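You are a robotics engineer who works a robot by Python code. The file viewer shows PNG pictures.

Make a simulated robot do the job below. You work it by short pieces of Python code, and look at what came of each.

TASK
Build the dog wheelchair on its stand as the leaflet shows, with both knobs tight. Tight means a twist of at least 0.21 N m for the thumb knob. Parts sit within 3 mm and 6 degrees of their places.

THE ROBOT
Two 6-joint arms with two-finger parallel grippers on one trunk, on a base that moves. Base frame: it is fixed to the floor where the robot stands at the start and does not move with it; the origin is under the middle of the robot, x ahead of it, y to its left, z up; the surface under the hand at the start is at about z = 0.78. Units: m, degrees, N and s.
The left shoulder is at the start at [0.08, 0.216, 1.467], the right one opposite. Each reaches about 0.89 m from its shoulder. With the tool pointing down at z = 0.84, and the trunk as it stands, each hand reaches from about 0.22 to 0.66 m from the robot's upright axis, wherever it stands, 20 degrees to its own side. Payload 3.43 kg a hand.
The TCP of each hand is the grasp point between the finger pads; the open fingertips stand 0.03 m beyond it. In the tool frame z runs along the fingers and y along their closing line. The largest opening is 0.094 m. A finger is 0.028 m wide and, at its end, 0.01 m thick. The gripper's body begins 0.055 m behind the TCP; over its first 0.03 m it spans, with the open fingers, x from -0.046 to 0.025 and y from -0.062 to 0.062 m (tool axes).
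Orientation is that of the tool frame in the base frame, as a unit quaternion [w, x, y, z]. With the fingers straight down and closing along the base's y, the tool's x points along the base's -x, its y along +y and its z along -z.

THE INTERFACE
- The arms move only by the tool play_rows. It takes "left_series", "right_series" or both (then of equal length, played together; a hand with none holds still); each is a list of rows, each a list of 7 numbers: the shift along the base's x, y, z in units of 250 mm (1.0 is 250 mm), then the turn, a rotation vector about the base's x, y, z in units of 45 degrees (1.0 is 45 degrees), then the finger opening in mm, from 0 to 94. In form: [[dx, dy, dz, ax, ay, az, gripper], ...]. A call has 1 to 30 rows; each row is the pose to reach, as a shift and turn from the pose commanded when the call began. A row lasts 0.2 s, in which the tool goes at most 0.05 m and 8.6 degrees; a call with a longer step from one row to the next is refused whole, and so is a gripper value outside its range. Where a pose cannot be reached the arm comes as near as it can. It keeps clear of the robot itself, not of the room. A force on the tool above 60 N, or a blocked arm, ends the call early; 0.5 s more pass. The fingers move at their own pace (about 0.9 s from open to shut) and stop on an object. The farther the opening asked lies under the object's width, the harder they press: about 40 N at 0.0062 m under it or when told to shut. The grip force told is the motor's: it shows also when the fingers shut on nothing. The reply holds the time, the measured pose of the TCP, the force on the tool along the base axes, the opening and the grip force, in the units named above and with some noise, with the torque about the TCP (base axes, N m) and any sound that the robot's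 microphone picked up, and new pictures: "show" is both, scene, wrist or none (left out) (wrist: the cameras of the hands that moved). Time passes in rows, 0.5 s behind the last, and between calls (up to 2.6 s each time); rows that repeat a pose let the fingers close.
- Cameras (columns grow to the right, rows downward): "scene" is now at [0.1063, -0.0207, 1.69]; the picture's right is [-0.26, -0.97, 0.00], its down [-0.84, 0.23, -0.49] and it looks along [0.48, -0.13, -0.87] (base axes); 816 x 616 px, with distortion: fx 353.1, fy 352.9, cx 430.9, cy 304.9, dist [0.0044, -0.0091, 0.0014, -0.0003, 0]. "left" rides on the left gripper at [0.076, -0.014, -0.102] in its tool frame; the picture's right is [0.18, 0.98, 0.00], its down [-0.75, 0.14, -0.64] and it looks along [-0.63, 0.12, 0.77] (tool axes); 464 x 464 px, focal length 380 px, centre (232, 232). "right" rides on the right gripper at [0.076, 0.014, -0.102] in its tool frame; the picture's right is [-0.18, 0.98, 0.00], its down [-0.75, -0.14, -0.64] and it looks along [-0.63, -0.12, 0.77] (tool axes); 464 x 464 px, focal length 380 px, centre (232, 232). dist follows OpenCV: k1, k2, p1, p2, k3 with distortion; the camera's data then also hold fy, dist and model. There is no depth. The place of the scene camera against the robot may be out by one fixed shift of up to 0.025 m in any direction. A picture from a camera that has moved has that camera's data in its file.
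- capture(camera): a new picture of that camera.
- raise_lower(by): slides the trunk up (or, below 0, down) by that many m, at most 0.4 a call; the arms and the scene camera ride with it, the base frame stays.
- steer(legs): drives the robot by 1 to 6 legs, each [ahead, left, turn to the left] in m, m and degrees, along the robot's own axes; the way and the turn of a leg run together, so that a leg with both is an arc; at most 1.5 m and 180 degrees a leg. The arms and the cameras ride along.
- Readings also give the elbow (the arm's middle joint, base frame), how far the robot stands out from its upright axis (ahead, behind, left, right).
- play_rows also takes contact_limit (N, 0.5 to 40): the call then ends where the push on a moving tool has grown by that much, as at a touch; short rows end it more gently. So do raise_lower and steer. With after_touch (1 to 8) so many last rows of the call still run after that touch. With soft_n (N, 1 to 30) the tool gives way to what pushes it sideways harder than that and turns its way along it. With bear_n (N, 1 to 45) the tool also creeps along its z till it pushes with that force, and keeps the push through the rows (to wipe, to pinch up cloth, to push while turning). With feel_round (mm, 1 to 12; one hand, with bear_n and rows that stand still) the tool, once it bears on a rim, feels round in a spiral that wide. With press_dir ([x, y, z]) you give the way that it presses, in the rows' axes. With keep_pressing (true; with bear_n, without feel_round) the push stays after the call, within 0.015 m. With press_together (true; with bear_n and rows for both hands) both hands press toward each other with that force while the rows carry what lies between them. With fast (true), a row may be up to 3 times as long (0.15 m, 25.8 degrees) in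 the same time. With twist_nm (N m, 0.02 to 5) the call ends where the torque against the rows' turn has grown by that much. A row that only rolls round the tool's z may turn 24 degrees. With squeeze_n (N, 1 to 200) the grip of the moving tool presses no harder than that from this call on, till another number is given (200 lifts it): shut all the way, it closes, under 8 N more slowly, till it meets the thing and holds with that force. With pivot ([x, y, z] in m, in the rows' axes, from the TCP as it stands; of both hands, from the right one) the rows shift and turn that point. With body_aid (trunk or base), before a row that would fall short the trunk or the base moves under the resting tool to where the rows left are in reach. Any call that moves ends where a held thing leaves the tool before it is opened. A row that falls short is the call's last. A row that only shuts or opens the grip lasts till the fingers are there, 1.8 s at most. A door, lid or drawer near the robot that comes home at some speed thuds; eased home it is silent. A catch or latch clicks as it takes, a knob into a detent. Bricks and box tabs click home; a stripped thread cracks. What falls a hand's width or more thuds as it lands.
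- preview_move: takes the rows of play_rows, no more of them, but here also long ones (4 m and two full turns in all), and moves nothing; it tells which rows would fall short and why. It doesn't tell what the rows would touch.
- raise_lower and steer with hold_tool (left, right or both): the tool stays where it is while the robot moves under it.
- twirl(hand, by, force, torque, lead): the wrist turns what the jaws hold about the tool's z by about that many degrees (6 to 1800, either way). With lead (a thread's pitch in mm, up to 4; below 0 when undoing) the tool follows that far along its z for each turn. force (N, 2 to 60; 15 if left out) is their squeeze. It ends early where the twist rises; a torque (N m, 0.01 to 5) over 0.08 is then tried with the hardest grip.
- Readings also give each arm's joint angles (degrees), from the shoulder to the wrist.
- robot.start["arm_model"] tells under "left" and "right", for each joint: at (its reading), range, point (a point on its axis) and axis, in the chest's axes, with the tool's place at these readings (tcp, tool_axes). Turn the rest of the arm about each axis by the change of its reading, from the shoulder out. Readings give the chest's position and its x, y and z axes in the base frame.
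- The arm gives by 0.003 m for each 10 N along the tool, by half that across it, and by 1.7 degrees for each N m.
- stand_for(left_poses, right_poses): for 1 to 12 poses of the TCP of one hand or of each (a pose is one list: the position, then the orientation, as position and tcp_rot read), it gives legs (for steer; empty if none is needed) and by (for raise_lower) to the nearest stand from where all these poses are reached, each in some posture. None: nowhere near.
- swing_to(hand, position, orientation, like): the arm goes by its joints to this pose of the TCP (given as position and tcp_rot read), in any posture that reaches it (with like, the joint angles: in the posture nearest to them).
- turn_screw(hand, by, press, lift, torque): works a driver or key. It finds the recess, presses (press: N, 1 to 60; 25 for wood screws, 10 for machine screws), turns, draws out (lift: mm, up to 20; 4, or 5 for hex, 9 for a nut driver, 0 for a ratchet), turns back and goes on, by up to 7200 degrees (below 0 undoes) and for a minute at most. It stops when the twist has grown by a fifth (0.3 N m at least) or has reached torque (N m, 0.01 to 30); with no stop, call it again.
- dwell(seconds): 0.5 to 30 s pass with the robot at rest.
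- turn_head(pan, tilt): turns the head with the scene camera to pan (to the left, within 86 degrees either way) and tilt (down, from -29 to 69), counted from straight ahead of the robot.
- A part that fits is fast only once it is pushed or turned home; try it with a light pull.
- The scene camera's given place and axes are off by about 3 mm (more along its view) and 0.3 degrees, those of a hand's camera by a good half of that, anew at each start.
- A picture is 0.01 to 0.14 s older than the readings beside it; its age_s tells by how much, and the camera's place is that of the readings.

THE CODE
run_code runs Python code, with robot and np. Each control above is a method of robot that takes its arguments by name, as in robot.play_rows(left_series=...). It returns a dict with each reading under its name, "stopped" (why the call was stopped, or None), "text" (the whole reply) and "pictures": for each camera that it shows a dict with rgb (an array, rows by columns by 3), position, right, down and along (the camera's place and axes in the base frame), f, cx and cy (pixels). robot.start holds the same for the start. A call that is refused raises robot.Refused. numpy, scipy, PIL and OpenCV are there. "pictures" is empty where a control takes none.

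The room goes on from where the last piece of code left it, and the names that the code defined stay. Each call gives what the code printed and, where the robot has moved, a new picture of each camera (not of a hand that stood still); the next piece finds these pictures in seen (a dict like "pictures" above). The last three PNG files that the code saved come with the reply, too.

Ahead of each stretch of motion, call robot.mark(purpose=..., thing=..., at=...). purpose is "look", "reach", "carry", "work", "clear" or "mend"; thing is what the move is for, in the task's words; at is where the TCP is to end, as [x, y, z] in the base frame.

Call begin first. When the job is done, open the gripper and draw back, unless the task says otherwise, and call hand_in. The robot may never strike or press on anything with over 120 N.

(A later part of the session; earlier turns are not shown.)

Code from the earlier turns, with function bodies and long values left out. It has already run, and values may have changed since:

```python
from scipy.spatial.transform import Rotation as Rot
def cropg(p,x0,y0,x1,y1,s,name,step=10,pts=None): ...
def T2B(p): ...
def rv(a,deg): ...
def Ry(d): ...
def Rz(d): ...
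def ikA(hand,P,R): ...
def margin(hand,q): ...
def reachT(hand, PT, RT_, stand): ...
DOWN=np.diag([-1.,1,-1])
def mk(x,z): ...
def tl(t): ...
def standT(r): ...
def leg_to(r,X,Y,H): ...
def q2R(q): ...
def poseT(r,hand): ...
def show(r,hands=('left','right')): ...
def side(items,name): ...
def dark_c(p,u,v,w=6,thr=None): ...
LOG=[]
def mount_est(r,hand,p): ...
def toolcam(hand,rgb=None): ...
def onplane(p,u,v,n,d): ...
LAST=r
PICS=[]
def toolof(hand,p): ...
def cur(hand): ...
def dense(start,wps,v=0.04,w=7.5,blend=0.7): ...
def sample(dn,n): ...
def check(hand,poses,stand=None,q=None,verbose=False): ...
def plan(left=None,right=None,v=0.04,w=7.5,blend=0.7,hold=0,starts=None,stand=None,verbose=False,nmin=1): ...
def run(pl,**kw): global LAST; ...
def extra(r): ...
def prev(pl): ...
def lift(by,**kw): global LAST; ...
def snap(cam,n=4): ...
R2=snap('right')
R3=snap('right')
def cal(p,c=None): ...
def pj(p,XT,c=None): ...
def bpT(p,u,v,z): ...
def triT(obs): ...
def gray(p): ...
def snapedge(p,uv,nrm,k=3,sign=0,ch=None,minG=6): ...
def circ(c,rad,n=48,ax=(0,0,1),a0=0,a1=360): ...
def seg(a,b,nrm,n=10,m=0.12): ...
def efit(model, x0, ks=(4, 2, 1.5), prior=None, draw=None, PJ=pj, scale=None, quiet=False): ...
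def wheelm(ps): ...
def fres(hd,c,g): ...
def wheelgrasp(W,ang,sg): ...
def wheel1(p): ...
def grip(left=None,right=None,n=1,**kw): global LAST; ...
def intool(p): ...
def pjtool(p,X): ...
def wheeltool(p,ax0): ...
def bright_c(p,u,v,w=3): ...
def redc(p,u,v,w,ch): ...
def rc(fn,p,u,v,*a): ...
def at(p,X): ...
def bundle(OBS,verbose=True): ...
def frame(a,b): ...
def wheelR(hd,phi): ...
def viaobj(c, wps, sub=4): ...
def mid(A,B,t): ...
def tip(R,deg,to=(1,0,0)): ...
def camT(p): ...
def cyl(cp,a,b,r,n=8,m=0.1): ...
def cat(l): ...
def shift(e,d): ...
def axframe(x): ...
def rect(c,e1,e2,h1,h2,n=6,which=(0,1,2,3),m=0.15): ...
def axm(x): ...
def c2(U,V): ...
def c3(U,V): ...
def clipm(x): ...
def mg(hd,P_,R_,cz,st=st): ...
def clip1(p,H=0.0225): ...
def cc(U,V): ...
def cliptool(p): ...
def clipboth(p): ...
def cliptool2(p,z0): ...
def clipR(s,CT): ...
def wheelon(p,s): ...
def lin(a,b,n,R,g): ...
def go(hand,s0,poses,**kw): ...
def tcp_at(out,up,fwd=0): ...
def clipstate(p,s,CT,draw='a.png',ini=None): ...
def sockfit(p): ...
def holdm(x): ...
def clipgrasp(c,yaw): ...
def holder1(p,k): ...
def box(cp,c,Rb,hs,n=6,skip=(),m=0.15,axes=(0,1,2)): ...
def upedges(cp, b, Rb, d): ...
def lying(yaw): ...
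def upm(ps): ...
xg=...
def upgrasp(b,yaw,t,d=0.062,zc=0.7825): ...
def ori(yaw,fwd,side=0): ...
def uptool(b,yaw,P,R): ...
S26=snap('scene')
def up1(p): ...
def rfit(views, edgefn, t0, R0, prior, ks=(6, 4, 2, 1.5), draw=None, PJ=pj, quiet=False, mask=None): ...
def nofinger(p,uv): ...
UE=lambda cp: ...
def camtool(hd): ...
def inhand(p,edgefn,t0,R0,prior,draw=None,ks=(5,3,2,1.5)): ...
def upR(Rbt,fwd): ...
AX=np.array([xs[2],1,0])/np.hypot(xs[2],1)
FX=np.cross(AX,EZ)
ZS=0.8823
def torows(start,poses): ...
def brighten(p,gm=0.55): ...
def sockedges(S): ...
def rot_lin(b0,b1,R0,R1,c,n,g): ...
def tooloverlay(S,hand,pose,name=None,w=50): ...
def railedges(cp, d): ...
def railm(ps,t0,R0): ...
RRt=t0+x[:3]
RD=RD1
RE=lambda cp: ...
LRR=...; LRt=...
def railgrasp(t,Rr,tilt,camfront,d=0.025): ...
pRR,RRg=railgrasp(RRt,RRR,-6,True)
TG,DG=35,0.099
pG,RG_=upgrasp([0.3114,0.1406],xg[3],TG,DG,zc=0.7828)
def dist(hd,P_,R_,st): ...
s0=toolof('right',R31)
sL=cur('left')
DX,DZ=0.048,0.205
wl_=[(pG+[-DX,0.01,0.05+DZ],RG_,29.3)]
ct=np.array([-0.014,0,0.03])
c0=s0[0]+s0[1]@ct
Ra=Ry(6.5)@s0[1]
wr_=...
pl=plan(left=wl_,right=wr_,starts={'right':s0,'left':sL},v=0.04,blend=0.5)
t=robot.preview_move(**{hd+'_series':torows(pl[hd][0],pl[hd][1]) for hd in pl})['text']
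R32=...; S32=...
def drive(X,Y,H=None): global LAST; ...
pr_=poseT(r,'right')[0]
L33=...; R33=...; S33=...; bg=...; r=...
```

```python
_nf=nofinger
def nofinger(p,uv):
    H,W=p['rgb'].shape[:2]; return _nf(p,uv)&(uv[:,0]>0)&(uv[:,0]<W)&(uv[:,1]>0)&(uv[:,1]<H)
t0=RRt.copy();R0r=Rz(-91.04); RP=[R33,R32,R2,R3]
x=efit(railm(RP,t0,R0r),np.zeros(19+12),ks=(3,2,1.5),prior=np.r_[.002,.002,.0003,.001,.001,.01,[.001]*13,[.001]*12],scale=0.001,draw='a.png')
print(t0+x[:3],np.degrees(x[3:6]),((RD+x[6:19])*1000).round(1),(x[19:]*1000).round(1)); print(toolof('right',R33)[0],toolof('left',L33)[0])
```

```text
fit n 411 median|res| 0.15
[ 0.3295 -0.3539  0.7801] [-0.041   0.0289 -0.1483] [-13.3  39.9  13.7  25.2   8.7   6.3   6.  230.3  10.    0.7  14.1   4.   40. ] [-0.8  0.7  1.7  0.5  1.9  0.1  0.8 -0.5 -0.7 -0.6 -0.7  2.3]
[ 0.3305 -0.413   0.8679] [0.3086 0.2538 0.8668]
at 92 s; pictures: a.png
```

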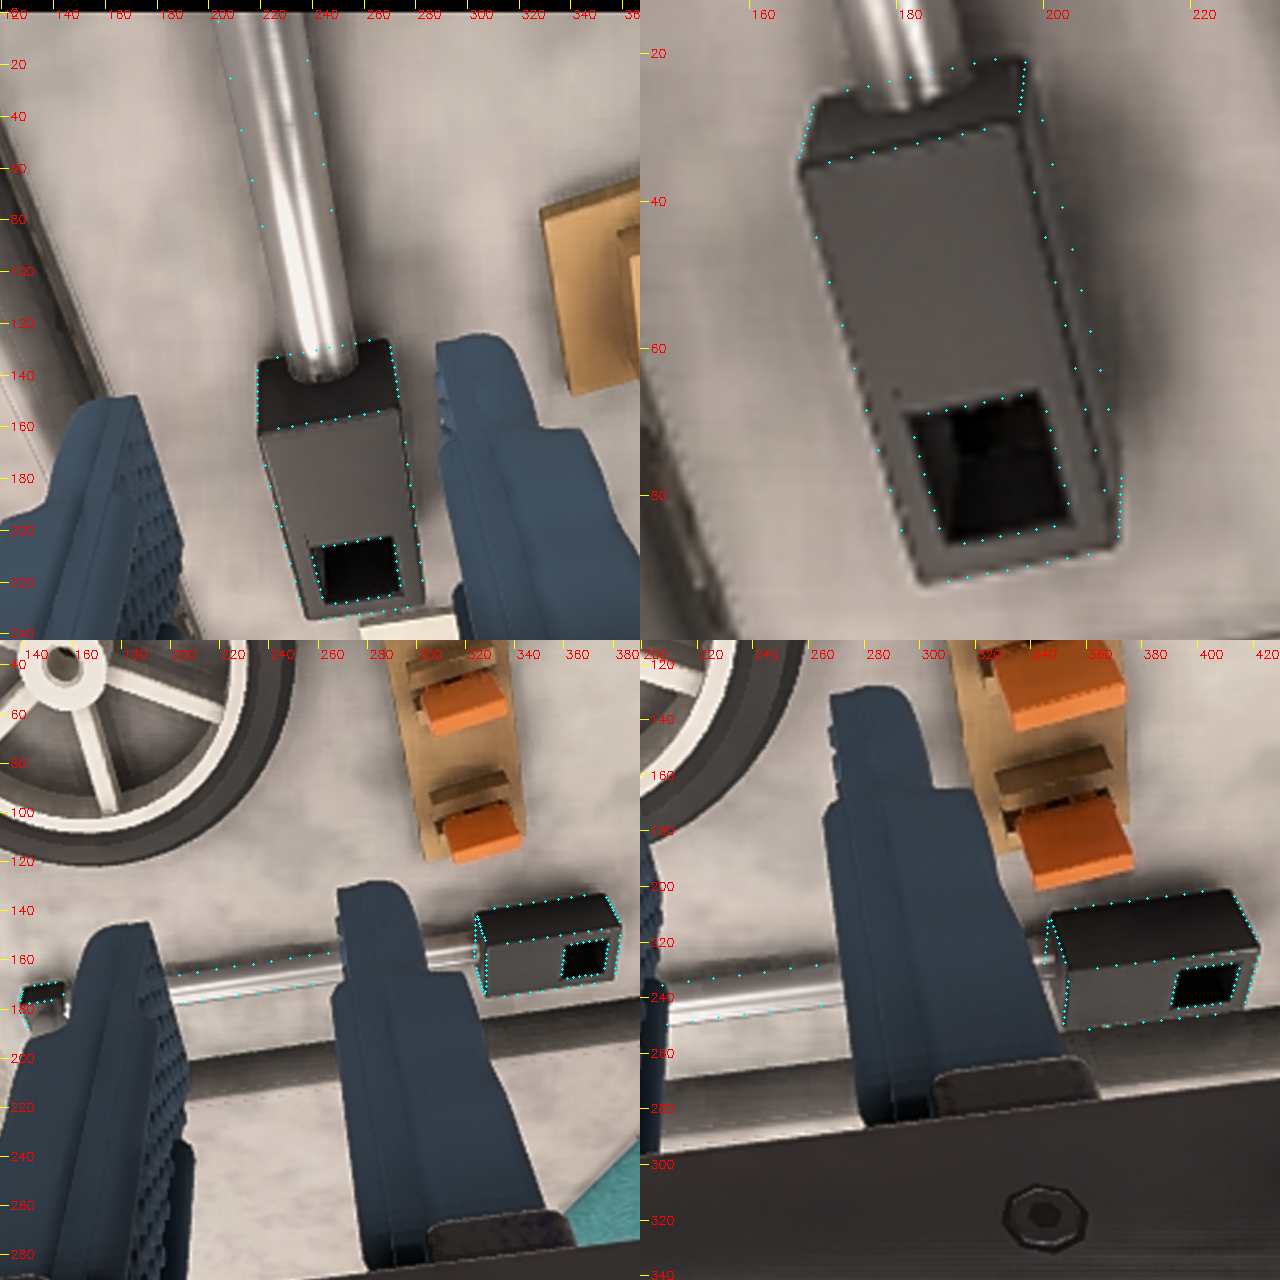

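```python
RD=RD+x[6:19]; RRt=t0+x[:3]; RRR=Rz(-91.19); e=x[19:22]
pRR,RRg=railgrasp(RRt+e,RRR,-6,True); pRR=pRR+[0,0,e[2]*0.7]
pG,RG_=upgrasp(bg,xg[3],TG,DG,zc=0.7828)
sR=toolof('right',R33); sL=toolof('left',L33)
pl=plan(left=[(pG+[0,0.003,0.028],RG_,29.3),(pG,RG_,29.3,0.01)],right=[(pRR+[0,-0.004,0.032],RRg,42),(pRR,RRg,42,0.01)],starts={'right':sR,'left':sL},v=0.02); prev(pl)
r=run(pl,contact_limit=5)
R34=snap('right');L34=snap('left')
if not r['stopped']: r=grip(left=0,right=0)
R35=snap('right');L35=snap('left')
```

```text
check left rows 7 min margin 7.4 max step 1.7 elbow z 1.00 unreach [] end q [  14.   47.    0.   47.   35. -101.   82.]
 check right rows 7 min margin 14.4 max step 1.8 elbow z 1.04 unreach [] end q [  17.   54.    0.   39.    6.  -95. -105.]
every row is in reach
t 95.7 stopped None stand [-0.3618 -0.0024  0.5     1.219 ]
  left [0.3114 0.2447 0.8155] z [ 0.007 -0.573 -0.82 ] x [ 0.014 -0.82   0.573] F [ 0.4 -0.2 -0.1] M [-0.02  0.02  0.  ] w 0.0293 0.0 q [13.3, 46.7, 0.0, 47.3, 34.7, -100.8, 81.7]
  right [ 0.3285 -0.3821  0.8124] z [ 0.001  0.102 -0.995] x [-0.022 -0.995 -0.102] F [0.4 0.  0. ] M [ 0.01  0.   -0.01] w 0.0422 0.1 q [17.8, 54.2, 0.0, 38.9, 5.7, -94.7, -105.6]
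left joints allow a turn about the tool's z of: [250.0, -90.0] | right joints allow a turn about the tool's z of: [270.0, -60.0]
t 96.8 stopped None stand [-0.3618 -0.0024  0.5     1.219 ]
  left [0.3117 0.2445 0.8152] z [ 0.009 -0.572 -0.82 ] x [ 0.014 -0.82   0.572] F [ 1.   0.3 -0.3] M [-0.02 -0.02  0.01] w 0.0148 40.4 q [13.3, 46.8, 0.0, 47.1, 34.7, -100.6, 81.7]
  right [ 0.3281 -0.382   0.8133] z [-0.     0.103 -0.995] x [-0.025 -0.994 -0.103] F [ 0.1 -0.7 -0.8] M [ 0.05 -0.04  0.  ] w 0.0274 39.6 q [17.8, 54.2, 0.0, 38.8, 5.7, -94.7, -105.5]
left joints allow a turn about the tool's z of: [250.0, -90.0] | right joints allow a turn about the tool's z of: [270.0, -60.0]
at 97 s; pictures: scene, right, left
```

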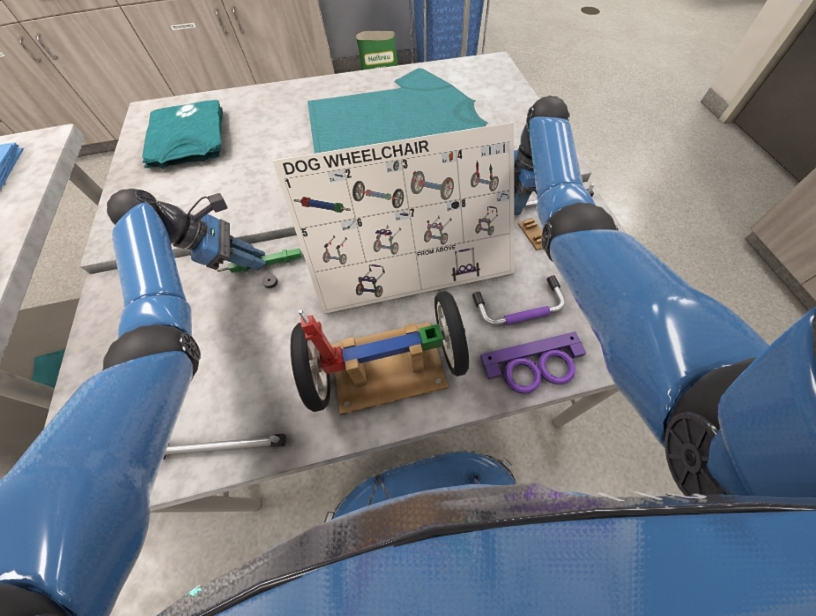

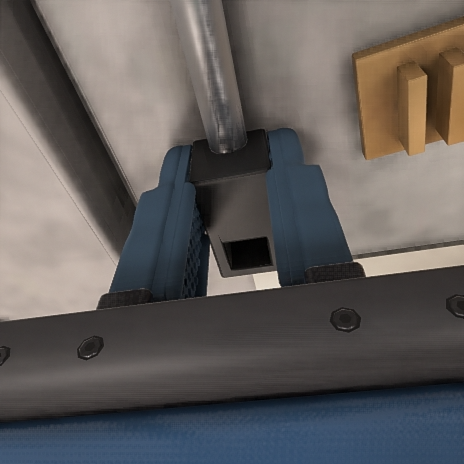

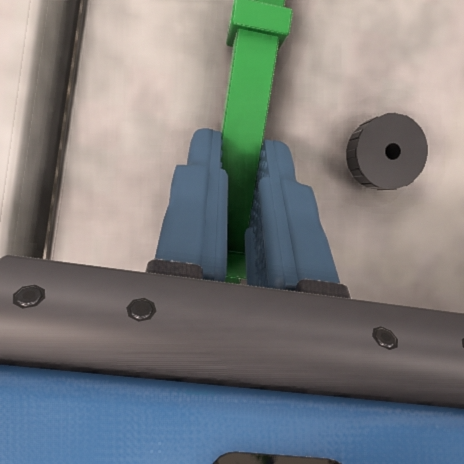

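```python
def meanpose(hd,rs,ps):
    P=np.mean([poseT(r,hd)[0] for r in rs]+[toolof(hd,p)[0] for p in ps],0); R=Rot.from_matrix([poseT(r,hd)[1] for r in rs]+[toolof(hd,p)[1] for p in ps]).mean().as_matrix(); return P,R
PL,RLm=meanpose('left',LOG[-2:],[L34,L35]); PRm,RRm=meanpose('right',LOG[-2:],[R34,R35]); print(PL,PRm)
def snapy(R):  # flat pads: the gripped faces lie along the tool's y
    k=np.argmax(np.abs(R[1])); v=R[:,k]*np.sign(R[1,k]); ax=np.cross(v,[0,1,0]); return rv(ax,np.degrees(np.arcsin(np.linalg.norm(ax))))@R
bt,Rbt=uptool([0.3114,0.1407,0.7908],xg[3],PL,RLm); Rbt=snapy(Rbt); bt[1]=0; print(bt)
btG,RbtG=inhand(L35,UE,bt,Rbt,[.0007,.001,.0007,.002,1e-4,.002],draw='a.png'); print(btG,RbtG)
tt=RRm.T@(RRt-PRm); Rtt=snapy(RRm.T@RRR); tt[1]=0; print(tt)
tRR,RtRR=inhand(R35,RE,tt,Rtt,[.001,.001,.001,.002,1e-4,.002],draw='b.png'); print(tRR,RtRR)
ZR=ZS-0.0288+0.130
def objpose(P,Robj,t,Rt): R=Robj@Rt.T; return np.array(P)-R@t,R
pLR,RLRg=railgrasp(LRt,LRR,15,False); tLR=RLRg.T@(LRt-pLR); RtLR=RLRg.T@Rz(-100.4)
T2={'g put':('left',)+objpose([0.002,-0.084,0.90],np.eye(3)@np.array([[0,1,0],[-1,0,0],[0,0,1.]]).T,btG,RbtG),
'Lrail pick':('left',pLR,RLRg),'Lrail hi':('left',)+objpose([0.002,0.086,1.042],np.eye(3),tLR,RtLR),
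'Rrail hi':('right',)+objpose([0.002,-0.084,1.042],np.eye(3),tRR,RtRR),'Rrail lo':('right',)+objpose([0.002,-0.084,ZR],np.eye(3),tRR,RtRR),
'sad pick':('right',np.array([-0.085,-0.275,0.813]),Rz(90)@DOWN),'sad hi':('right',np.array([0.047,0,1.075]),Rz(-90)@DOWN),
'Lknob':('left',np.array([0.002,0.086,1.075]),DOWN),'Rknob':('right',np.array([0.002,-0.084,1.075]),DOWN),'yoke pick':('right',np.array([0.03,-0.295,0.813]),Ry(-10)@DOWN)}
print(T2['g put'][2])
for X in (-0.55,-0.58,-0.61):
    print(X)
    for k,(hd,P_,R_) in T2.items(): print('  %-10s'%k,[(float(mg(hd,P_,R_,cz,(X,0,0.5))) if dist(hd,P_,R_,(X,0,0.5,cz))<0.682 else '-',dist(hd,P_,R_,(X,0,0.5,cz))) for cz in (1.38,1.42,1.46,1.50)])
```

```text
[0.3113 0.245  0.8152] [ 0.3286 -0.382   0.8134]
[0.0714 0.     0.0798]
  fit n 40 median|res| 0.18
  shift mm [-0.2 -0.1 -1. ] turn deg [-0.65 -0.   -0.14]
[ 0.0712 -0.0001  0.0788] [[ 0.0024  0.5736 -0.8192]
 [ 0.9999 -0.0106 -0.0045]
 [-0.0113 -0.8191 -0.5736]]
[-0.0245  0.      0.0361]
  fit n 54 median|res| 0.33
  shift mm [-0.   0.3 -1.5] turn deg [0.02 0.   0.05]
[-0.0245  0.0003  0.0345] [[ 0.9946  0.0009 -0.1038]
 [ 0.0009 -1.      0.0002]
 [-0.1038 -0.0003 -0.9946]]
[[-0.5736  0.0106  0.8191]
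 [ 0.0024  0.9999 -0.0113]
 [-0.8192 -0.0045 -0.5736]]
-0.55
  g put      [(42.6, 0.485), (48.0, 0.508), (53.3, 0.532), (58.6, 0.559)]
  Lrail pick [(18.3, 0.622), (26.9, 0.647), (31.6, 0.672), ('-', 0.7)]
  Lrail hi   [(-5.0, 0.469), (1.0, 0.48), (7.2, 0.493), (13.7, 0.51)]
  Rrail hi   [(-16.6, 0.546), (-11.1, 0.555), (-5.4, 0.566), (0.8, 0.58)]
  Rrail lo   [(-8.5, 0.56), (-2.6, 0.572), (3.7, 0.588), (6.4, 0.605)]
  sad pick   [(19.1, 0.531), (26.4, 0.559), (34.1, 0.588), (42.5, 0.619)]
  sad hi     [(-8.0, 0.567), (-2.7, 0.576), (3.0, 0.587), (9.1, 0.6)]
  Lknob      [(-16.5, 0.502), (-10.8, 0.511), (-4.8, 0.524), (1.4, 0.539)]
  Rknob      [(-16.9, 0.498), (-11.2, 0.508), (-5.1, 0.52), (1.1, 0.536)]
  yoke pick  [(34.3, 0.595), (42.3, 0.62), (48.3, 0.647), (28.7, 0.675)]
-0.58
  g put      [(45.2, 0.503), (50.6, 0.525), (56.0, 0.549), (61.4, 0.574)]
  Lrail pick [(22.3, 0.643), (32.5, 0.667), ('-', 0.692), ('-', 0.719)]
  Lrail hi   [(-1.9, 0.497), (3.8, 0.507), (9.9, 0.52), (16.1, 0.536)]
  Rrail hi   [(-12.6, 0.574), (-7.2, 0.583), (-1.5, 0.594), (4.7, 0.607)]
  Rrail lo   [(-4.6, 0.588), (1.3, 0.6), (5.7, 0.614), (5.6, 0.631)]
  sad pick   [(20.4, 0.553), (27.8, 0.58), (35.8, 0.608), (44.8, 0.638)]
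  sad hi     [(-3.7, 0.595), (1.5, 0.603), (7.2, 0.613), (13.5, 0.626)]
  Lknob      [(-13.1, 0.53), (-7.5, 0.539), (-1.7, 0.551), (4.4, 0.565)]
  Rknob      [(-13.5, 0.527), (-8.0, 0.536), (-2.1, 0.548), (4.0, 0.562)]
  yoke pick  [(37.3, 0.619), (46.0, 0.643), (34.5, 0.669), ('-', 0.696)]
-0.61
  g put      [(47.8, 0.522), (53.3, 0.543), (58.8, 0.566), (64.3, 0.591)]
  Lrail pick [(28.1, 0.665), ('-', 0.688), ('-', 0.713), ('-', 0.738)]
  Lrail hi   [(1.4, 0.526), (7.0, 0.535), (12.9, 0.547), (19.1, 0.562)]
  Rrail hi   [(-7.9, 0.603), (-2.6, 0.611), (3.2, 0.622), (5.0, 0.635)]
  Rrail lo   [(0.0, 0.616), (5.1, 0.627), (4.9, 0.641), (4.7, 0.657)]
  sad pick   [(22.2, 0.576), (29.8, 0.602), (38.3, 0.629), (42.3, 0.658)]
  sad hi     [(1.3, 0.622), (6.7, 0.63), (12.6, 0.64), (19.4, 0.652)]
  Lknob      [(-9.2, 0.559), (-3.9, 0.567), (1.8, 0.579), (7.9, 0.592)]
  Rknob      [(-9.7, 0.555), (-4.4, 0.564), (1.4, 0.575), (7.5, 0.589)]
  yoke pick  [(41.5, 0.643), (36.6, 0.666), ('-', 0.691), ('-', 0.718)]
at 97 s; pictures: a.png, b.png
```

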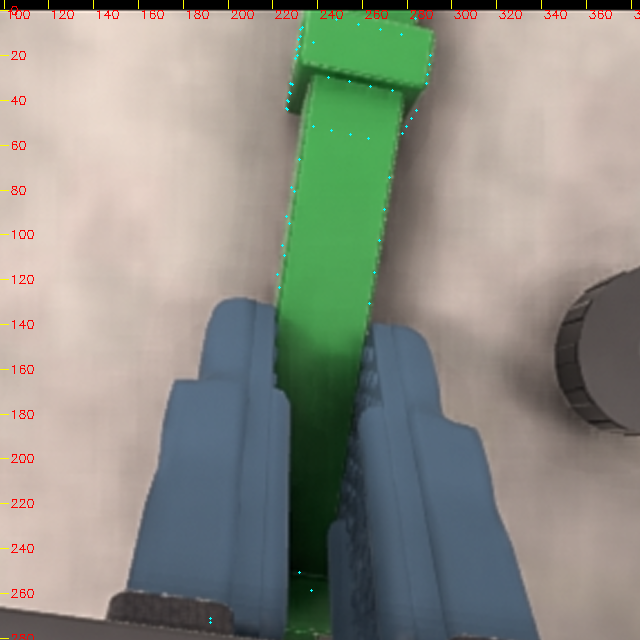

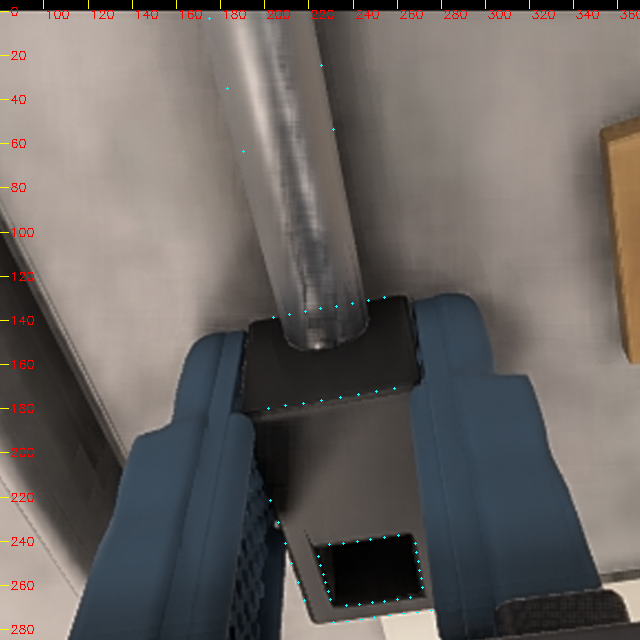

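```python
btG=np.array([0.0712,0,0.0792]); RbtG=Rbt
robot.mark(purpose='carry',thing='green upright (and right side rail)',at=list(T2B([-0.02,-0.084,0.96])))
r=lift(0.19)
if not r['stopped'] and r['left_grip_width']>0.013 and r['right_grip_width']>0.025:
    r=drive(-0.59,0.0)
S36=snap('scene',8);R36=snap('right');L36=snap('left')
print(inhand(L36,UE,btG,RbtG,[.0007,.001,.0007,.002,1e-4,.002]))
print(inhand(R36,RE,tRR,RtRR,[.001,.001,.001,.002,.01,.002]))
```

```text
t 99.8 stopped None stand [-0.3618 -0.0024  0.5     1.406 ]
  left [0.3115 0.2443 1.0039] z [ 0.007 -0.572 -0.82 ] x [ 0.016 -0.82   0.573] F [-0.4 -0.3 -1.2] M [ 0.   -0.01  0.  ] w 0.0148 39.8 q [13.3, 46.7, 0.0, 48.0, 34.7, -101.2, 82.1]
  right [ 0.3278 -0.3816  1.0006] z [ 0.001  0.105 -0.995] x [-0.023 -0.994 -0.105] F [ 0.4 -0.4 -0.8] M [ 0.01  0.01 -0.02] w 0.0274 39.4 q [17.9, 54.1, 0.0, 39.6, 5.8, -95.3, -105.5]

[-0.22821664549717482, 0.004435136606003262, 0.0]
t 102.1 stopped None stand [-0.5894  0.0035  0.6     1.4046]
  left [0.0807 0.2464 1.0062] z [ 0.009 -0.572 -0.82 ] x [ 0.014 -0.82   0.572] F [ 0.5  0.6 -0.4] M [-0.02  0.    0.  ] w 0.0148 39.5 q [13.3, 46.7, 0.0, 48.1, 34.7, -101.3, 82.2]
  right [ 0.0976 -0.3799  1.0045] z [ 0.004  0.105 -0.994] x [-0.022 -0.994 -0.105] F [ 0.7 -0.2 -0.8] M [0.05 0.02 0.01] w 0.0273 39.8 q [17.8, 54.0, 0.0, 39.7, 5.8, -95.4, -105.5]

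  fit n 46 median|res| 0.17
  shift mm [ 0.6 -0.1 -3. ] turn deg [-1.39 -0.   -0.83]
(array([ 0.0718, -0.0001,  0.0762]), array([[ 0.0145,  0.5734, -0.8192],
       [ 0.9996, -0.0282, -0.002 ],
       [-0.0242, -0.8188, -0.5736]]))
  fit n 47 median|res| 0.15
  shift mm [ 0.1 -0.1  0.1] turn deg [0.01 0.29 0.1 ]
(array([-0.0244,  0.0001,  0.0347]), array([[ 0.9941,  0.0026, -0.1088],
       [ 0.0026, -1.    ,  0.0002],
       [-0.1088, -0.0005, -0.9941]]))
at 102 s; pictures: scene, right, left
```

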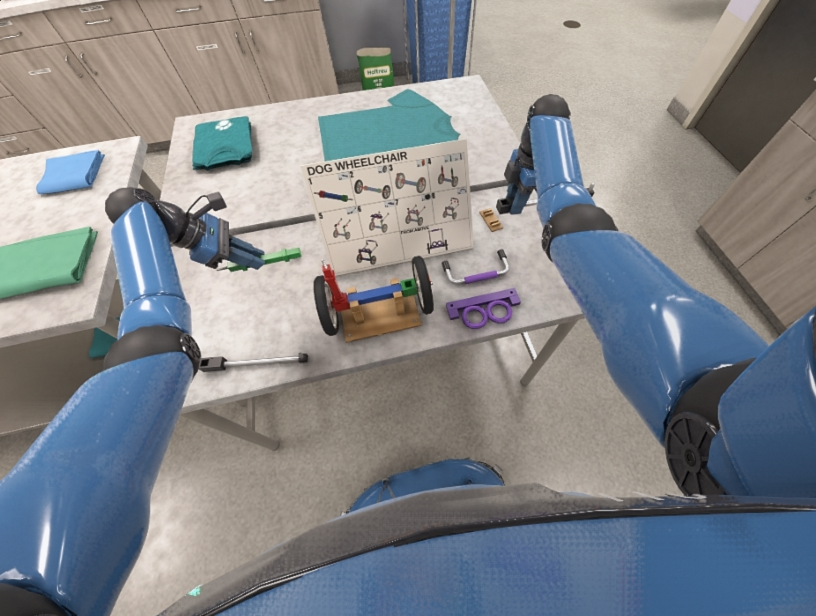

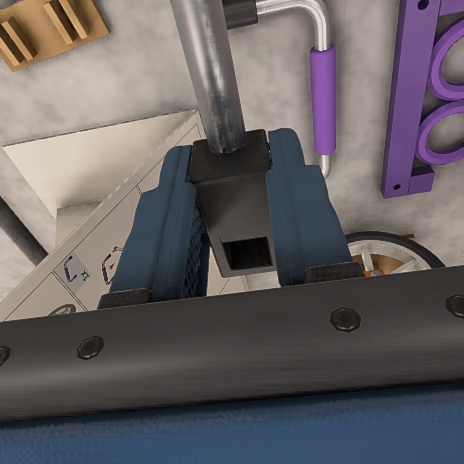

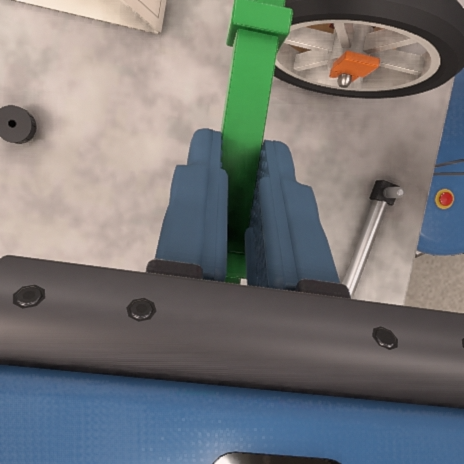

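```python
xs=sockfit(S33); print(xs,sockfit(S32),sockfit(S36))
def greenfit(p): return efit(lambda x:[(p,rect([x[0],x[1],ZS],FX,AX,0.0087,0.0086,n=8),1,[0,1,0])],[0.001,-0.084],ks=(2,1.5,1.5),scale=0.001,quiet=True)
print([greenfit(p) for p in (S26,S32,S33,S36)])
def sdbox(X,c,hs,R=np.eye(3)):
    q=np.abs((X-np.array(c))@R)-np.array(hs); return np.linalg.norm(np.maximum(q,0),axis=1)+np.minimum(q.max(1),0)
def sdwheel(X,y):
    q=np.stack([np.hypot(X[:,0]-0.002,X[:,2]-0.8645)-0.0725,np.abs(X[:,1]-y)-0.012],1); return np.linalg.norm(np.maximum(q,0),axis=1)+np.minimum(q.max(1),0)
OB={'table':lambda X:sdbox(X,[0.3,0,0.76],[0.448,0.61,0.02]),'Lwheel':lambda X:sdwheel(X,0.1225),'Rwheel':lambda X:sdwheel(X,-0.1195),
'leaflet':lambda X:sdbox(X,[0.221,-0.101,0.912],[0.004,0.211,0.153],Ry(30.3)),'prop':lambda X:sdbox(X,[0.28,-0.101,0.83],[0.053,0.211,0.05]),
'axle':lambda X:sdbox(X,[0.002,0.0015,0.831],[0.028,0.104,0.051]),'red':lambda X:sdbox(X,[0.002,0.087,0.946],[0.011,0.011,0.064]),'redstud':lambda X:sdbox(X,[0.002,0.087,1.022],[0.003,0.003,0.014])}
def gpts(g):
    L=[]; w=max(g,0.014*1000)/2000
    for x in np.linspace(-0.014,0.014,3):
        for s in (1,-1):
            for z in np.linspace(0.03,-0.055,12): L+=[[x,s*w,z],[x,s*(w+(0.011 if z>0.005 else 0.018)),z]]
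    for x in np.linspace(-0.046,0.025,6):
        for y in np.linspace(-0.062,0.062,9):
            for z in (-0.055,-0.085,-0.115): L.append([x,y,z])
    for a in np.radians(np.arange(0,360,30)):
        for z in (-0.14,-0.17,-0.205,-0.24): L.append([0.044*np.cos(a),0.044*np.sin(a),z])
    for x in (0.065,0.11):
        for y in (-0.035,0,0.035):
            for z in (-0.088,-0.135): L.append([x,y,z])
    return np.array(L)
def clear(poses,held=None,skip=(),g=None,upto=None):
    res={}
    for i,(p,R,gg) in enumerate(poses[:upto]):
        for nm,Q in (('hand',gpts(g if g is not None else gg)),('held',held)):
            if Q is None: continue
            X=Q@R.T+p
            for k,f in OB.items():
                if k in skip: continue
                d=f(X).min()
                if d<0.03 and d<res.get((nm,k),(9,))[0]: res[(nm,k)]=(round(float(d),4),i)
    print(' clearance',res)
UP=np.array([[sx*0.011,sy*0.011,z] for sx in (1,-1) for sy in (1,-1) for z in np.linspace(0.028,0.13,8)]+[[sx*0.008,sy*0.008,z] for sx in (1,-1) for sy in (1,-1) for z in (0,0.014,0.156)]+[[0,0,0.182]])
AC=np.array([xs[0],xs[1],0.8648]); SG_=np.r_[greenfit(S33),ZS]; print(SG_)
s0=cur('left'); R1_=upR(RbtG,FX); c0=s0[0]+s0[1]@btG
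w=viaobj(btG,[(c0,s0[1],0),([-0.02,0.17,0.975],mid(s0[1],R1_,0.3),0),([-0.075,0.09,0.955],mid(s0[1],R1_,0.7),0),([-0.05,-0.04,0.925],R1_,0),(SG_+[-0.004,0.004,0.028],R1_,0,0.03),(SG_+[0,0,0.012],R1_,0,0.02)])
pl=plan(left=w,starts={'left':s0},v=0.04); prev(pl); clear(pl['left'][1],UP@RbtG.T+btG,g=16)
```

```text
[ 0.0009  0.0015 -0.0026] [0.0017 0.0018 0.0072] [-0.0001  0.002  -0.0299]
[array([ 0.0013, -0.0839]), array([ 0.0011, -0.0836]), array([ 0.0011, -0.0839]), array([ 0.0024, -0.0834])]
[ 0.0011 -0.0839  0.8823]
 check left rows 21 min margin 2.5 max step 10.0 elbow z 1.05 unreach [] end q [-44.  14.   0.  92. -38. -65.  46.]
every row is in reach
 clearance {('held', 'Rwheel'): (0.0125, 20), ('held', 'axle'): (0.0123, 20)}
at 102 s; pictures: scene
```

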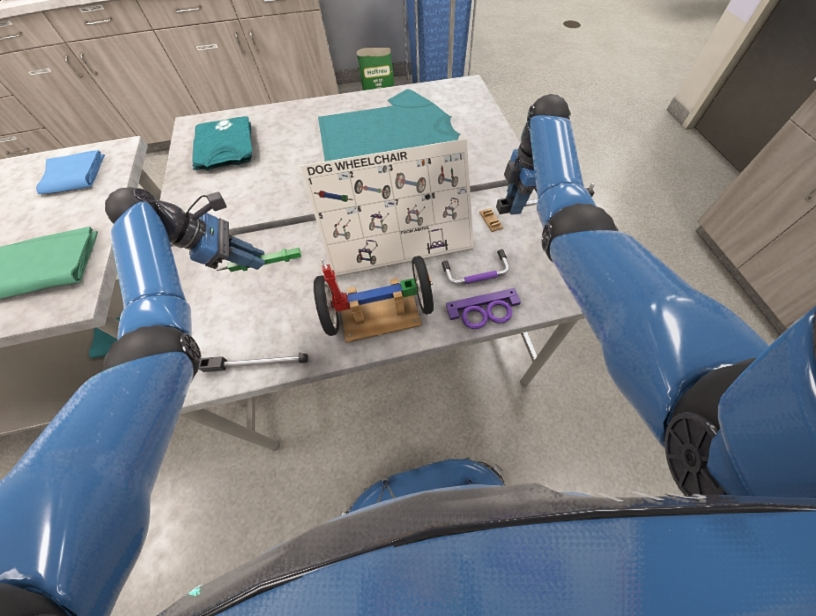

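```python
import inspect
print(pl['left'][0][0], pl['left'][1][-1][0])
robot.mark(purpose='carry',thing='green upright',at=list(map(float,T2B(pl['left'][1][-1][0]))))
r=run(pl,contact_limit=None) if False else run(pl)
pS=snap('scene'); pL=snap('left')
print(len(PICS))
uv=pj(pS,np.array([SG_]))[0]; print(uv)
cropg(pS,uv[0]-60,uv[1]-70,uv[0]+60,uv[1]+30,7,'a.png')
cropg(pL,0,0,464,464,2,'b.png',step=40,pts=pj(pL,np.array([SG_])))
```

```text
[0.08   0.2482 1.0065] [-0.0229 -0.0838  0.9981]
t 107.4 stopped None stand [-0.5889  0.0035  0.6     1.4054]
  left [-0.0211 -0.0863  0.9947] z [ 0.816 -0.003 -0.578] x [-0.578  0.001 -0.816] F [-0.2  0.2 -1.4] M [0.04 0.03 0.  ] w 0.0148 39.7 q [-43.7, 14.5, 0.0, 91.2, -37.8, -65.3, 46.4]
left joints allow a turn about the tool's z of: [210.0, -120.0]
75
[408.1271 284.0403]
at 107 s; pictures: scene, left, a.png, b.png
```

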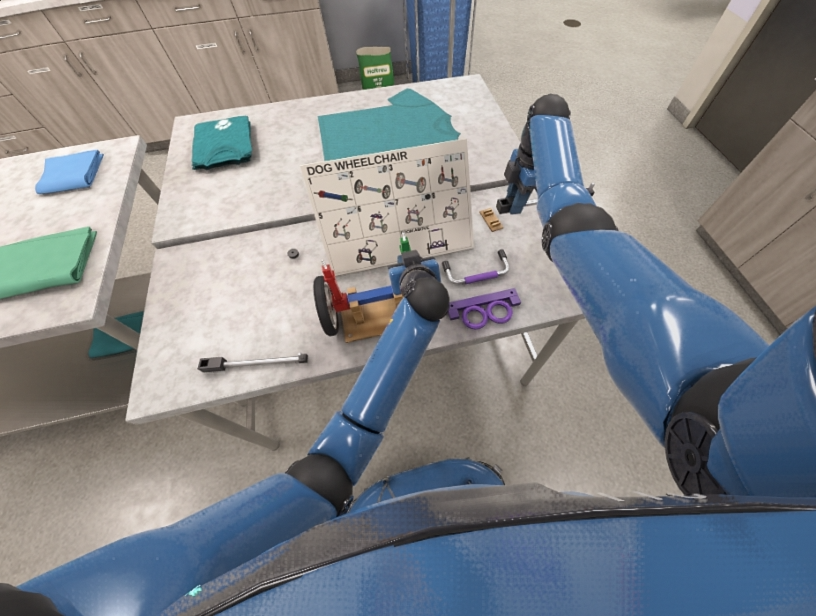

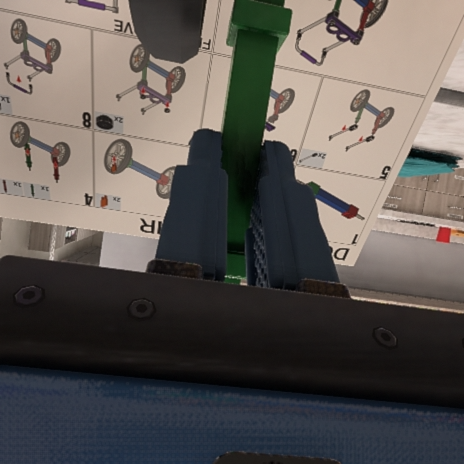

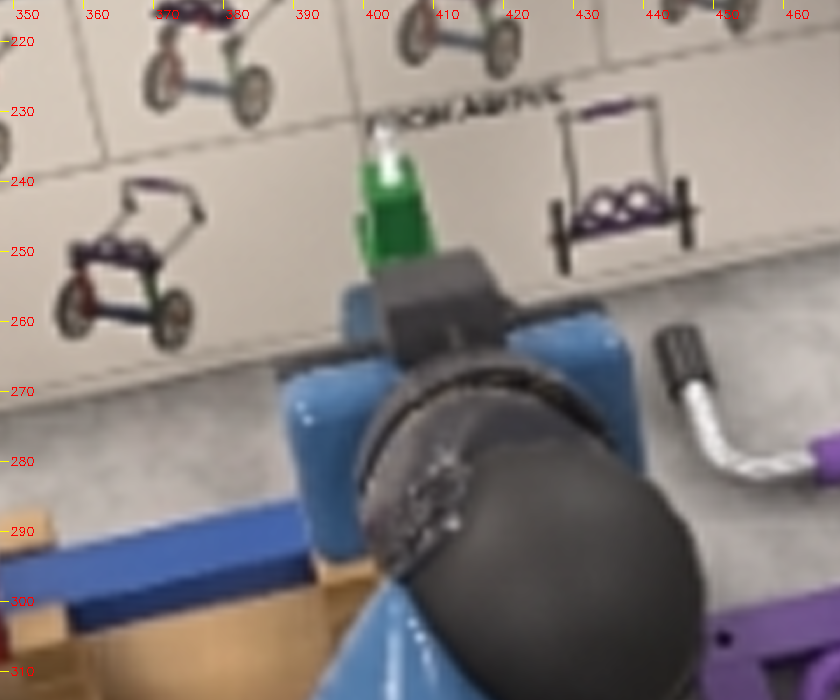

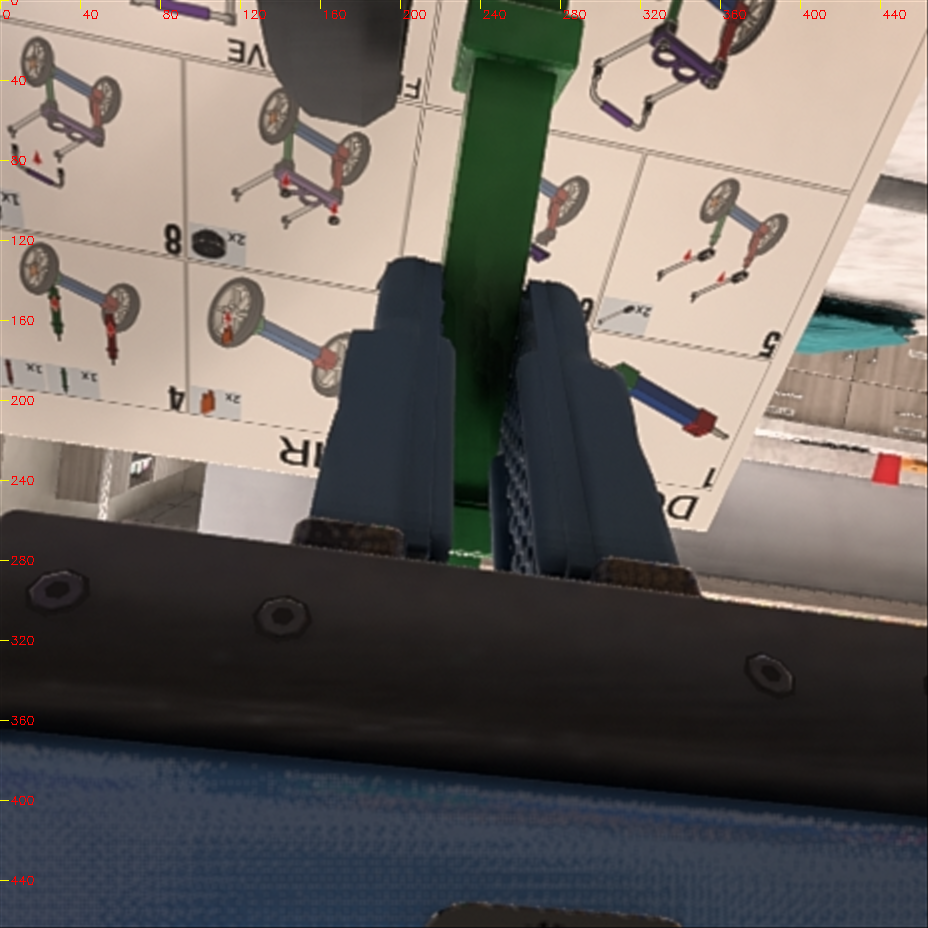

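```python
Ps=[cur('left') for _ in range(12)]
Pm=np.mean([a[0] for a in Ps],0); Rm=Rot.from_matrix([a[1] for a in Ps]).mean().as_matrix()
print(Pm,np.std([a[0] for a in Ps],0)); print('bottom',Pm+Rm@btG,'axis',(Rm@RbtG).round(4),SG_)
tU,RU=inhand(pL,UE,btG,RbtG,[0.001,0.001,0.001,0.01,0.01,0.01],draw='c.png')
print(tU,btG)
B=Pm+Rm@btG; A=(Rm@RbtG)[:,2]
print('tip',B+A*0.182, pj(pS,np.array([B+A*0.182,B+A*0.156])))
P_=np.array([B+A*0.182,B+A*0.156]+[B+A*0.156+0.00775*(i*FX+j*AX) for i in(1,-1) for j in (1,-1)]+[np.array([0.0022,0.087,1.0355])])
cropg(pS,385,222,425,262,20,'a.png',step=5,pts=pj(pS,P_))
u=pj(pS,P_)[-1]
cropg(pS,u[0]-20,u[1]-10,u[0]+20,u[1]+30,20,'b.png',step=5,pts=pj(pS,P_))
```

```text
[-0.0204 -0.0841  0.9957] [0. 0. 0.]
bottom [ 0.0028 -0.084   0.8918] axis [[ 0.0024 -1.      0.0071]
 [ 1.      0.0024 -0.0013]
 [ 0.0013  0.0071  1.    ]] [ 0.0011 -0.0839  0.8823]
  fit n 48 median|res| 0.22
  shift mm [ 1.7 -0.3 -0.1] turn deg [-0.21  0.35 -0.24]
[ 0.0729 -0.0003  0.0791] [0.0712 0.     0.0792]
tip [ 0.0041 -0.0843  1.0738] [[402.5999 230.813 ]
 [403.4794 239.3588]]
at 107 s; pictures: c.png, a.png, b.png
```

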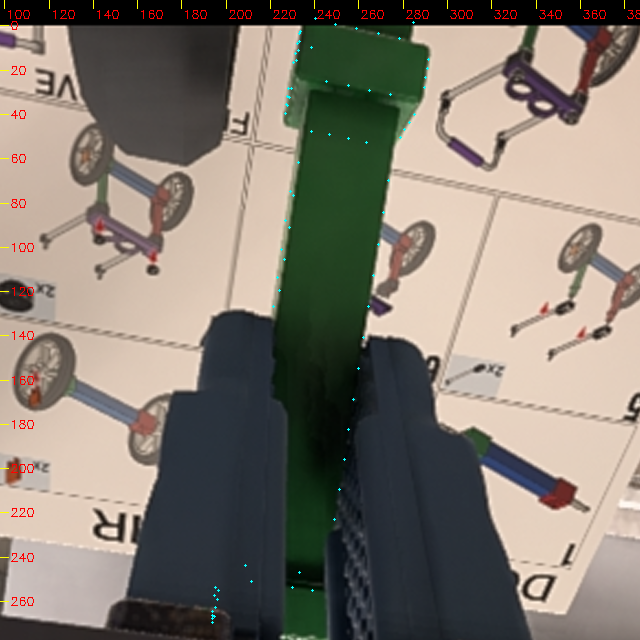

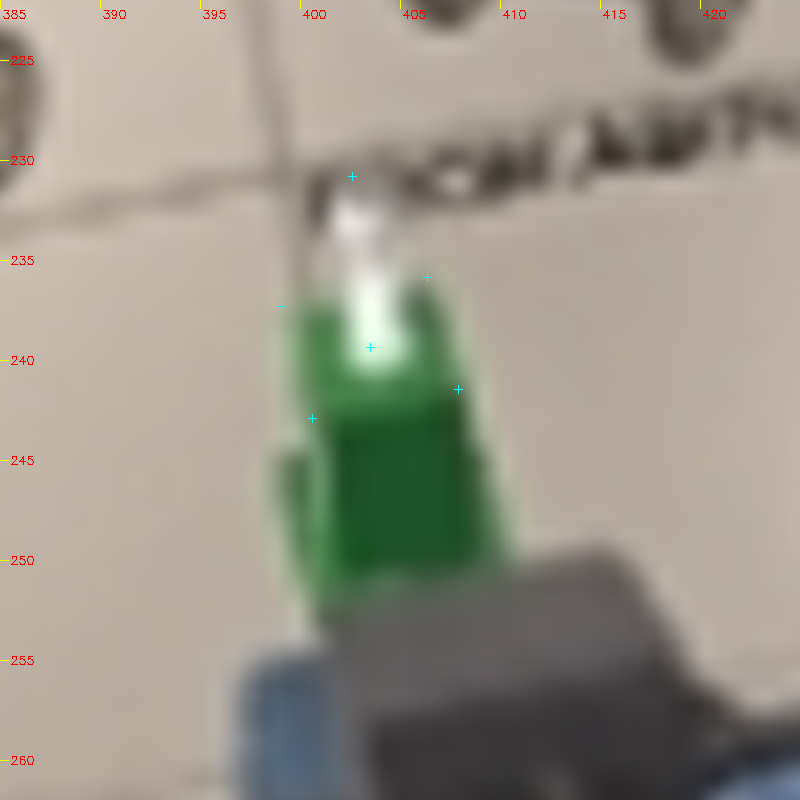

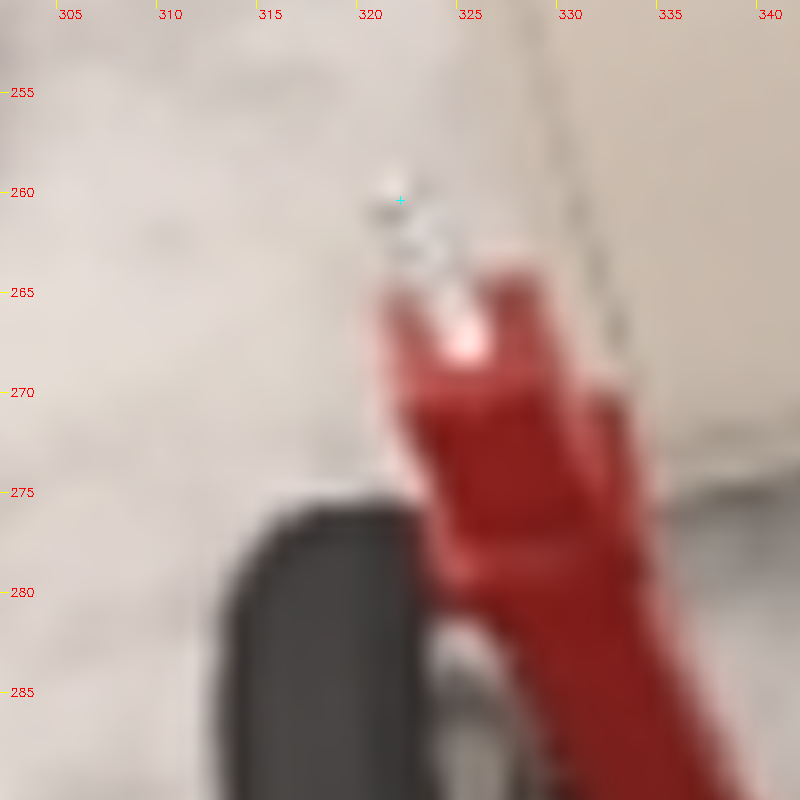

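```python
P0=np.array([-0.0208,-0.0850,0.9952]); R0=Rot.from_matrix([Rm,poseT(LAST,'left')[1]]).mean().as_matrix()
b0=P0+R0@btG; print(b0)
b1=np.array([SG_[0],SG_[1],ZS+0.004]); b2=np.array([SG_[0],SG_[1],ZS-0.031])
ps=rot_lin(b0,b1,R0,R1_,btG,2,0)+rot_lin(b1,b2,R1_,R1_,btG,17,0)
robot.mark(purpose='work',thing='green upright',at=list(map(float,T2B(ps[-1][0]))))
r=go('left',(P0,R0),ps,contact_limit=10)
P_,R_=poseT(r,'left'); print('bottom',P_+R_@btG, (P_+R_@btG)[2]-ZS)
```

```text
[ 0.0026 -0.0851  0.8913]
t 111.5 stopped None stand [-0.5889  0.0036  0.7     1.4062]
  left [-0.0236 -0.0828  0.9591] z [ 0.822 -0.007 -0.57 ] x [-0.57   0.006 -0.822] F [-0.7  2.3  7.5] M [0.16 0.07 0.02] w 0.0148 39.8 q [-43.9, 13.3, 0.0, 86.0, -40.4, -59.8, 50.9]
left joints allow a turn about the tool's z of: [220.0, -120.0] | heard: snap
bottom [ 0.0009 -0.0829  0.8555] -0.026843915401594476
at 112 s; pictures: scene, left
```

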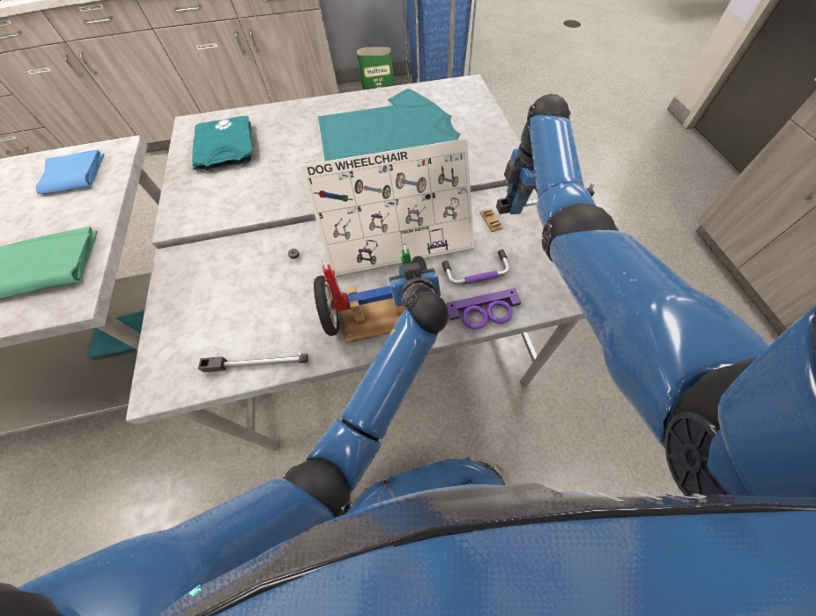

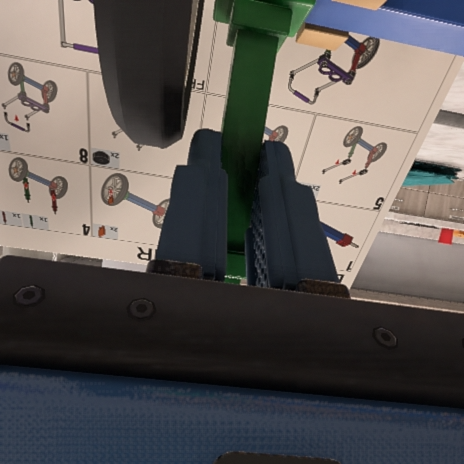

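```python
pS=snap('scene'); pL=snap('left')
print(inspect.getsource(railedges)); print(RD, LRt, LRR.round(3)); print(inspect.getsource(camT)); print(OB.keys())
import dis
t_,R_=rfit([(pS,camT(pS))],RE,LRt,LRR,[0.003,0.003,1e-5,1e-4,1e-4,0.03],ks=(3,2,1.5),draw='a.png')
print(t_,np.degrees(np.arctan2(R_[1,0],R_[0,0])))
pLR,RLRg=railgrasp(LRt,LRR,15,False); print(pLR,RLRg.round(3),tLR,RtLR.round(3))
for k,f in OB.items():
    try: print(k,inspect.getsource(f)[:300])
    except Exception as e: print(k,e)
```

```text
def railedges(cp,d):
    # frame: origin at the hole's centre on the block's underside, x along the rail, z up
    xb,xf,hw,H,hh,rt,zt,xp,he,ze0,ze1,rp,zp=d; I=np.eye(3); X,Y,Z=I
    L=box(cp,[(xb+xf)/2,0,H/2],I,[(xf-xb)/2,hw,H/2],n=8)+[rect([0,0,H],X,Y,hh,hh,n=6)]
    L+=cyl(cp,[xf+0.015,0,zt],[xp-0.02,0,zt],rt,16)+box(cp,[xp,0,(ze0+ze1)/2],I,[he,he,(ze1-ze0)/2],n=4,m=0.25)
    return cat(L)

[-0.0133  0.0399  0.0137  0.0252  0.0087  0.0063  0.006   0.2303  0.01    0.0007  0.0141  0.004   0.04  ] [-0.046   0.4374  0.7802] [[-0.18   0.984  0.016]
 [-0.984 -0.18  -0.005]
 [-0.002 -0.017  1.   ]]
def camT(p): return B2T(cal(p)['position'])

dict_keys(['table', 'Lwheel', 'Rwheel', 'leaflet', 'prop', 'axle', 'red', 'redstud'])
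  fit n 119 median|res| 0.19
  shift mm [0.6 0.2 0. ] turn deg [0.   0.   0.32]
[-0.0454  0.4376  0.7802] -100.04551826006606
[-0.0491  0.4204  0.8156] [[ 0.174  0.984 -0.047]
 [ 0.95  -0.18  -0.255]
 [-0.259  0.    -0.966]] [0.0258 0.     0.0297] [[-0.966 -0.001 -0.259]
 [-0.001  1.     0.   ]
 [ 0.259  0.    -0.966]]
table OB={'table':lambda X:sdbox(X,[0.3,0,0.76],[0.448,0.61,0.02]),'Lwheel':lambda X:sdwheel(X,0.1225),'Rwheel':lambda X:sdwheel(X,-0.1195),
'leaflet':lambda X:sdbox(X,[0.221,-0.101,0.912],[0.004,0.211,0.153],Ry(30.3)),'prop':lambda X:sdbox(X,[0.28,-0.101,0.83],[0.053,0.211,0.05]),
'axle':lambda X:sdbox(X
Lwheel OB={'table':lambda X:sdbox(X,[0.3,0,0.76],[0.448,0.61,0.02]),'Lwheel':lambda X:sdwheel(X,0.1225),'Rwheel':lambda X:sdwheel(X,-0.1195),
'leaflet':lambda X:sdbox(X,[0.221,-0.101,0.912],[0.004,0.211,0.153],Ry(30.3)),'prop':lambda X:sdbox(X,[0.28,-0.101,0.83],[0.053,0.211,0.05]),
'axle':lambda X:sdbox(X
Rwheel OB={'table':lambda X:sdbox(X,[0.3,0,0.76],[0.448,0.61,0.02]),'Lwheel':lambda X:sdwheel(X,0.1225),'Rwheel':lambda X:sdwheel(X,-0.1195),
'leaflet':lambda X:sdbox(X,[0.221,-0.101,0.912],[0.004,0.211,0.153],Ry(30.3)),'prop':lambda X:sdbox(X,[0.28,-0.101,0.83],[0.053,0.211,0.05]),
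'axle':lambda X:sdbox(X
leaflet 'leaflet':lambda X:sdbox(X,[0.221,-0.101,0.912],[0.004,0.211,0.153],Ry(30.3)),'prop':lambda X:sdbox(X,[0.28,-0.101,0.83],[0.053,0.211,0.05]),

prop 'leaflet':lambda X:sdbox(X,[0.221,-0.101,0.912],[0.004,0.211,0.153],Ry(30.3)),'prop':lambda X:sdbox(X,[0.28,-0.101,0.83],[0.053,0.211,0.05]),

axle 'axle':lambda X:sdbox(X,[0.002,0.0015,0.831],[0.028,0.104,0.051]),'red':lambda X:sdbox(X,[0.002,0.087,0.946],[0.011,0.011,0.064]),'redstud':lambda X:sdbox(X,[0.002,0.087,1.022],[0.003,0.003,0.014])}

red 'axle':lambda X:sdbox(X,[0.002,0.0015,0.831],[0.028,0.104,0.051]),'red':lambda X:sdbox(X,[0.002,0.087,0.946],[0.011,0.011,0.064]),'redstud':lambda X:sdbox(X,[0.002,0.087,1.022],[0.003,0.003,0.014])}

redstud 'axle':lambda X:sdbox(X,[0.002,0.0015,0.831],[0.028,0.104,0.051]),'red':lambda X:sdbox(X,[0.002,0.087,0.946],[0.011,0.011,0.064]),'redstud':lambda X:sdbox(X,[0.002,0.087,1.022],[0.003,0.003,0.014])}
at 112 s; pictures: a.png
```

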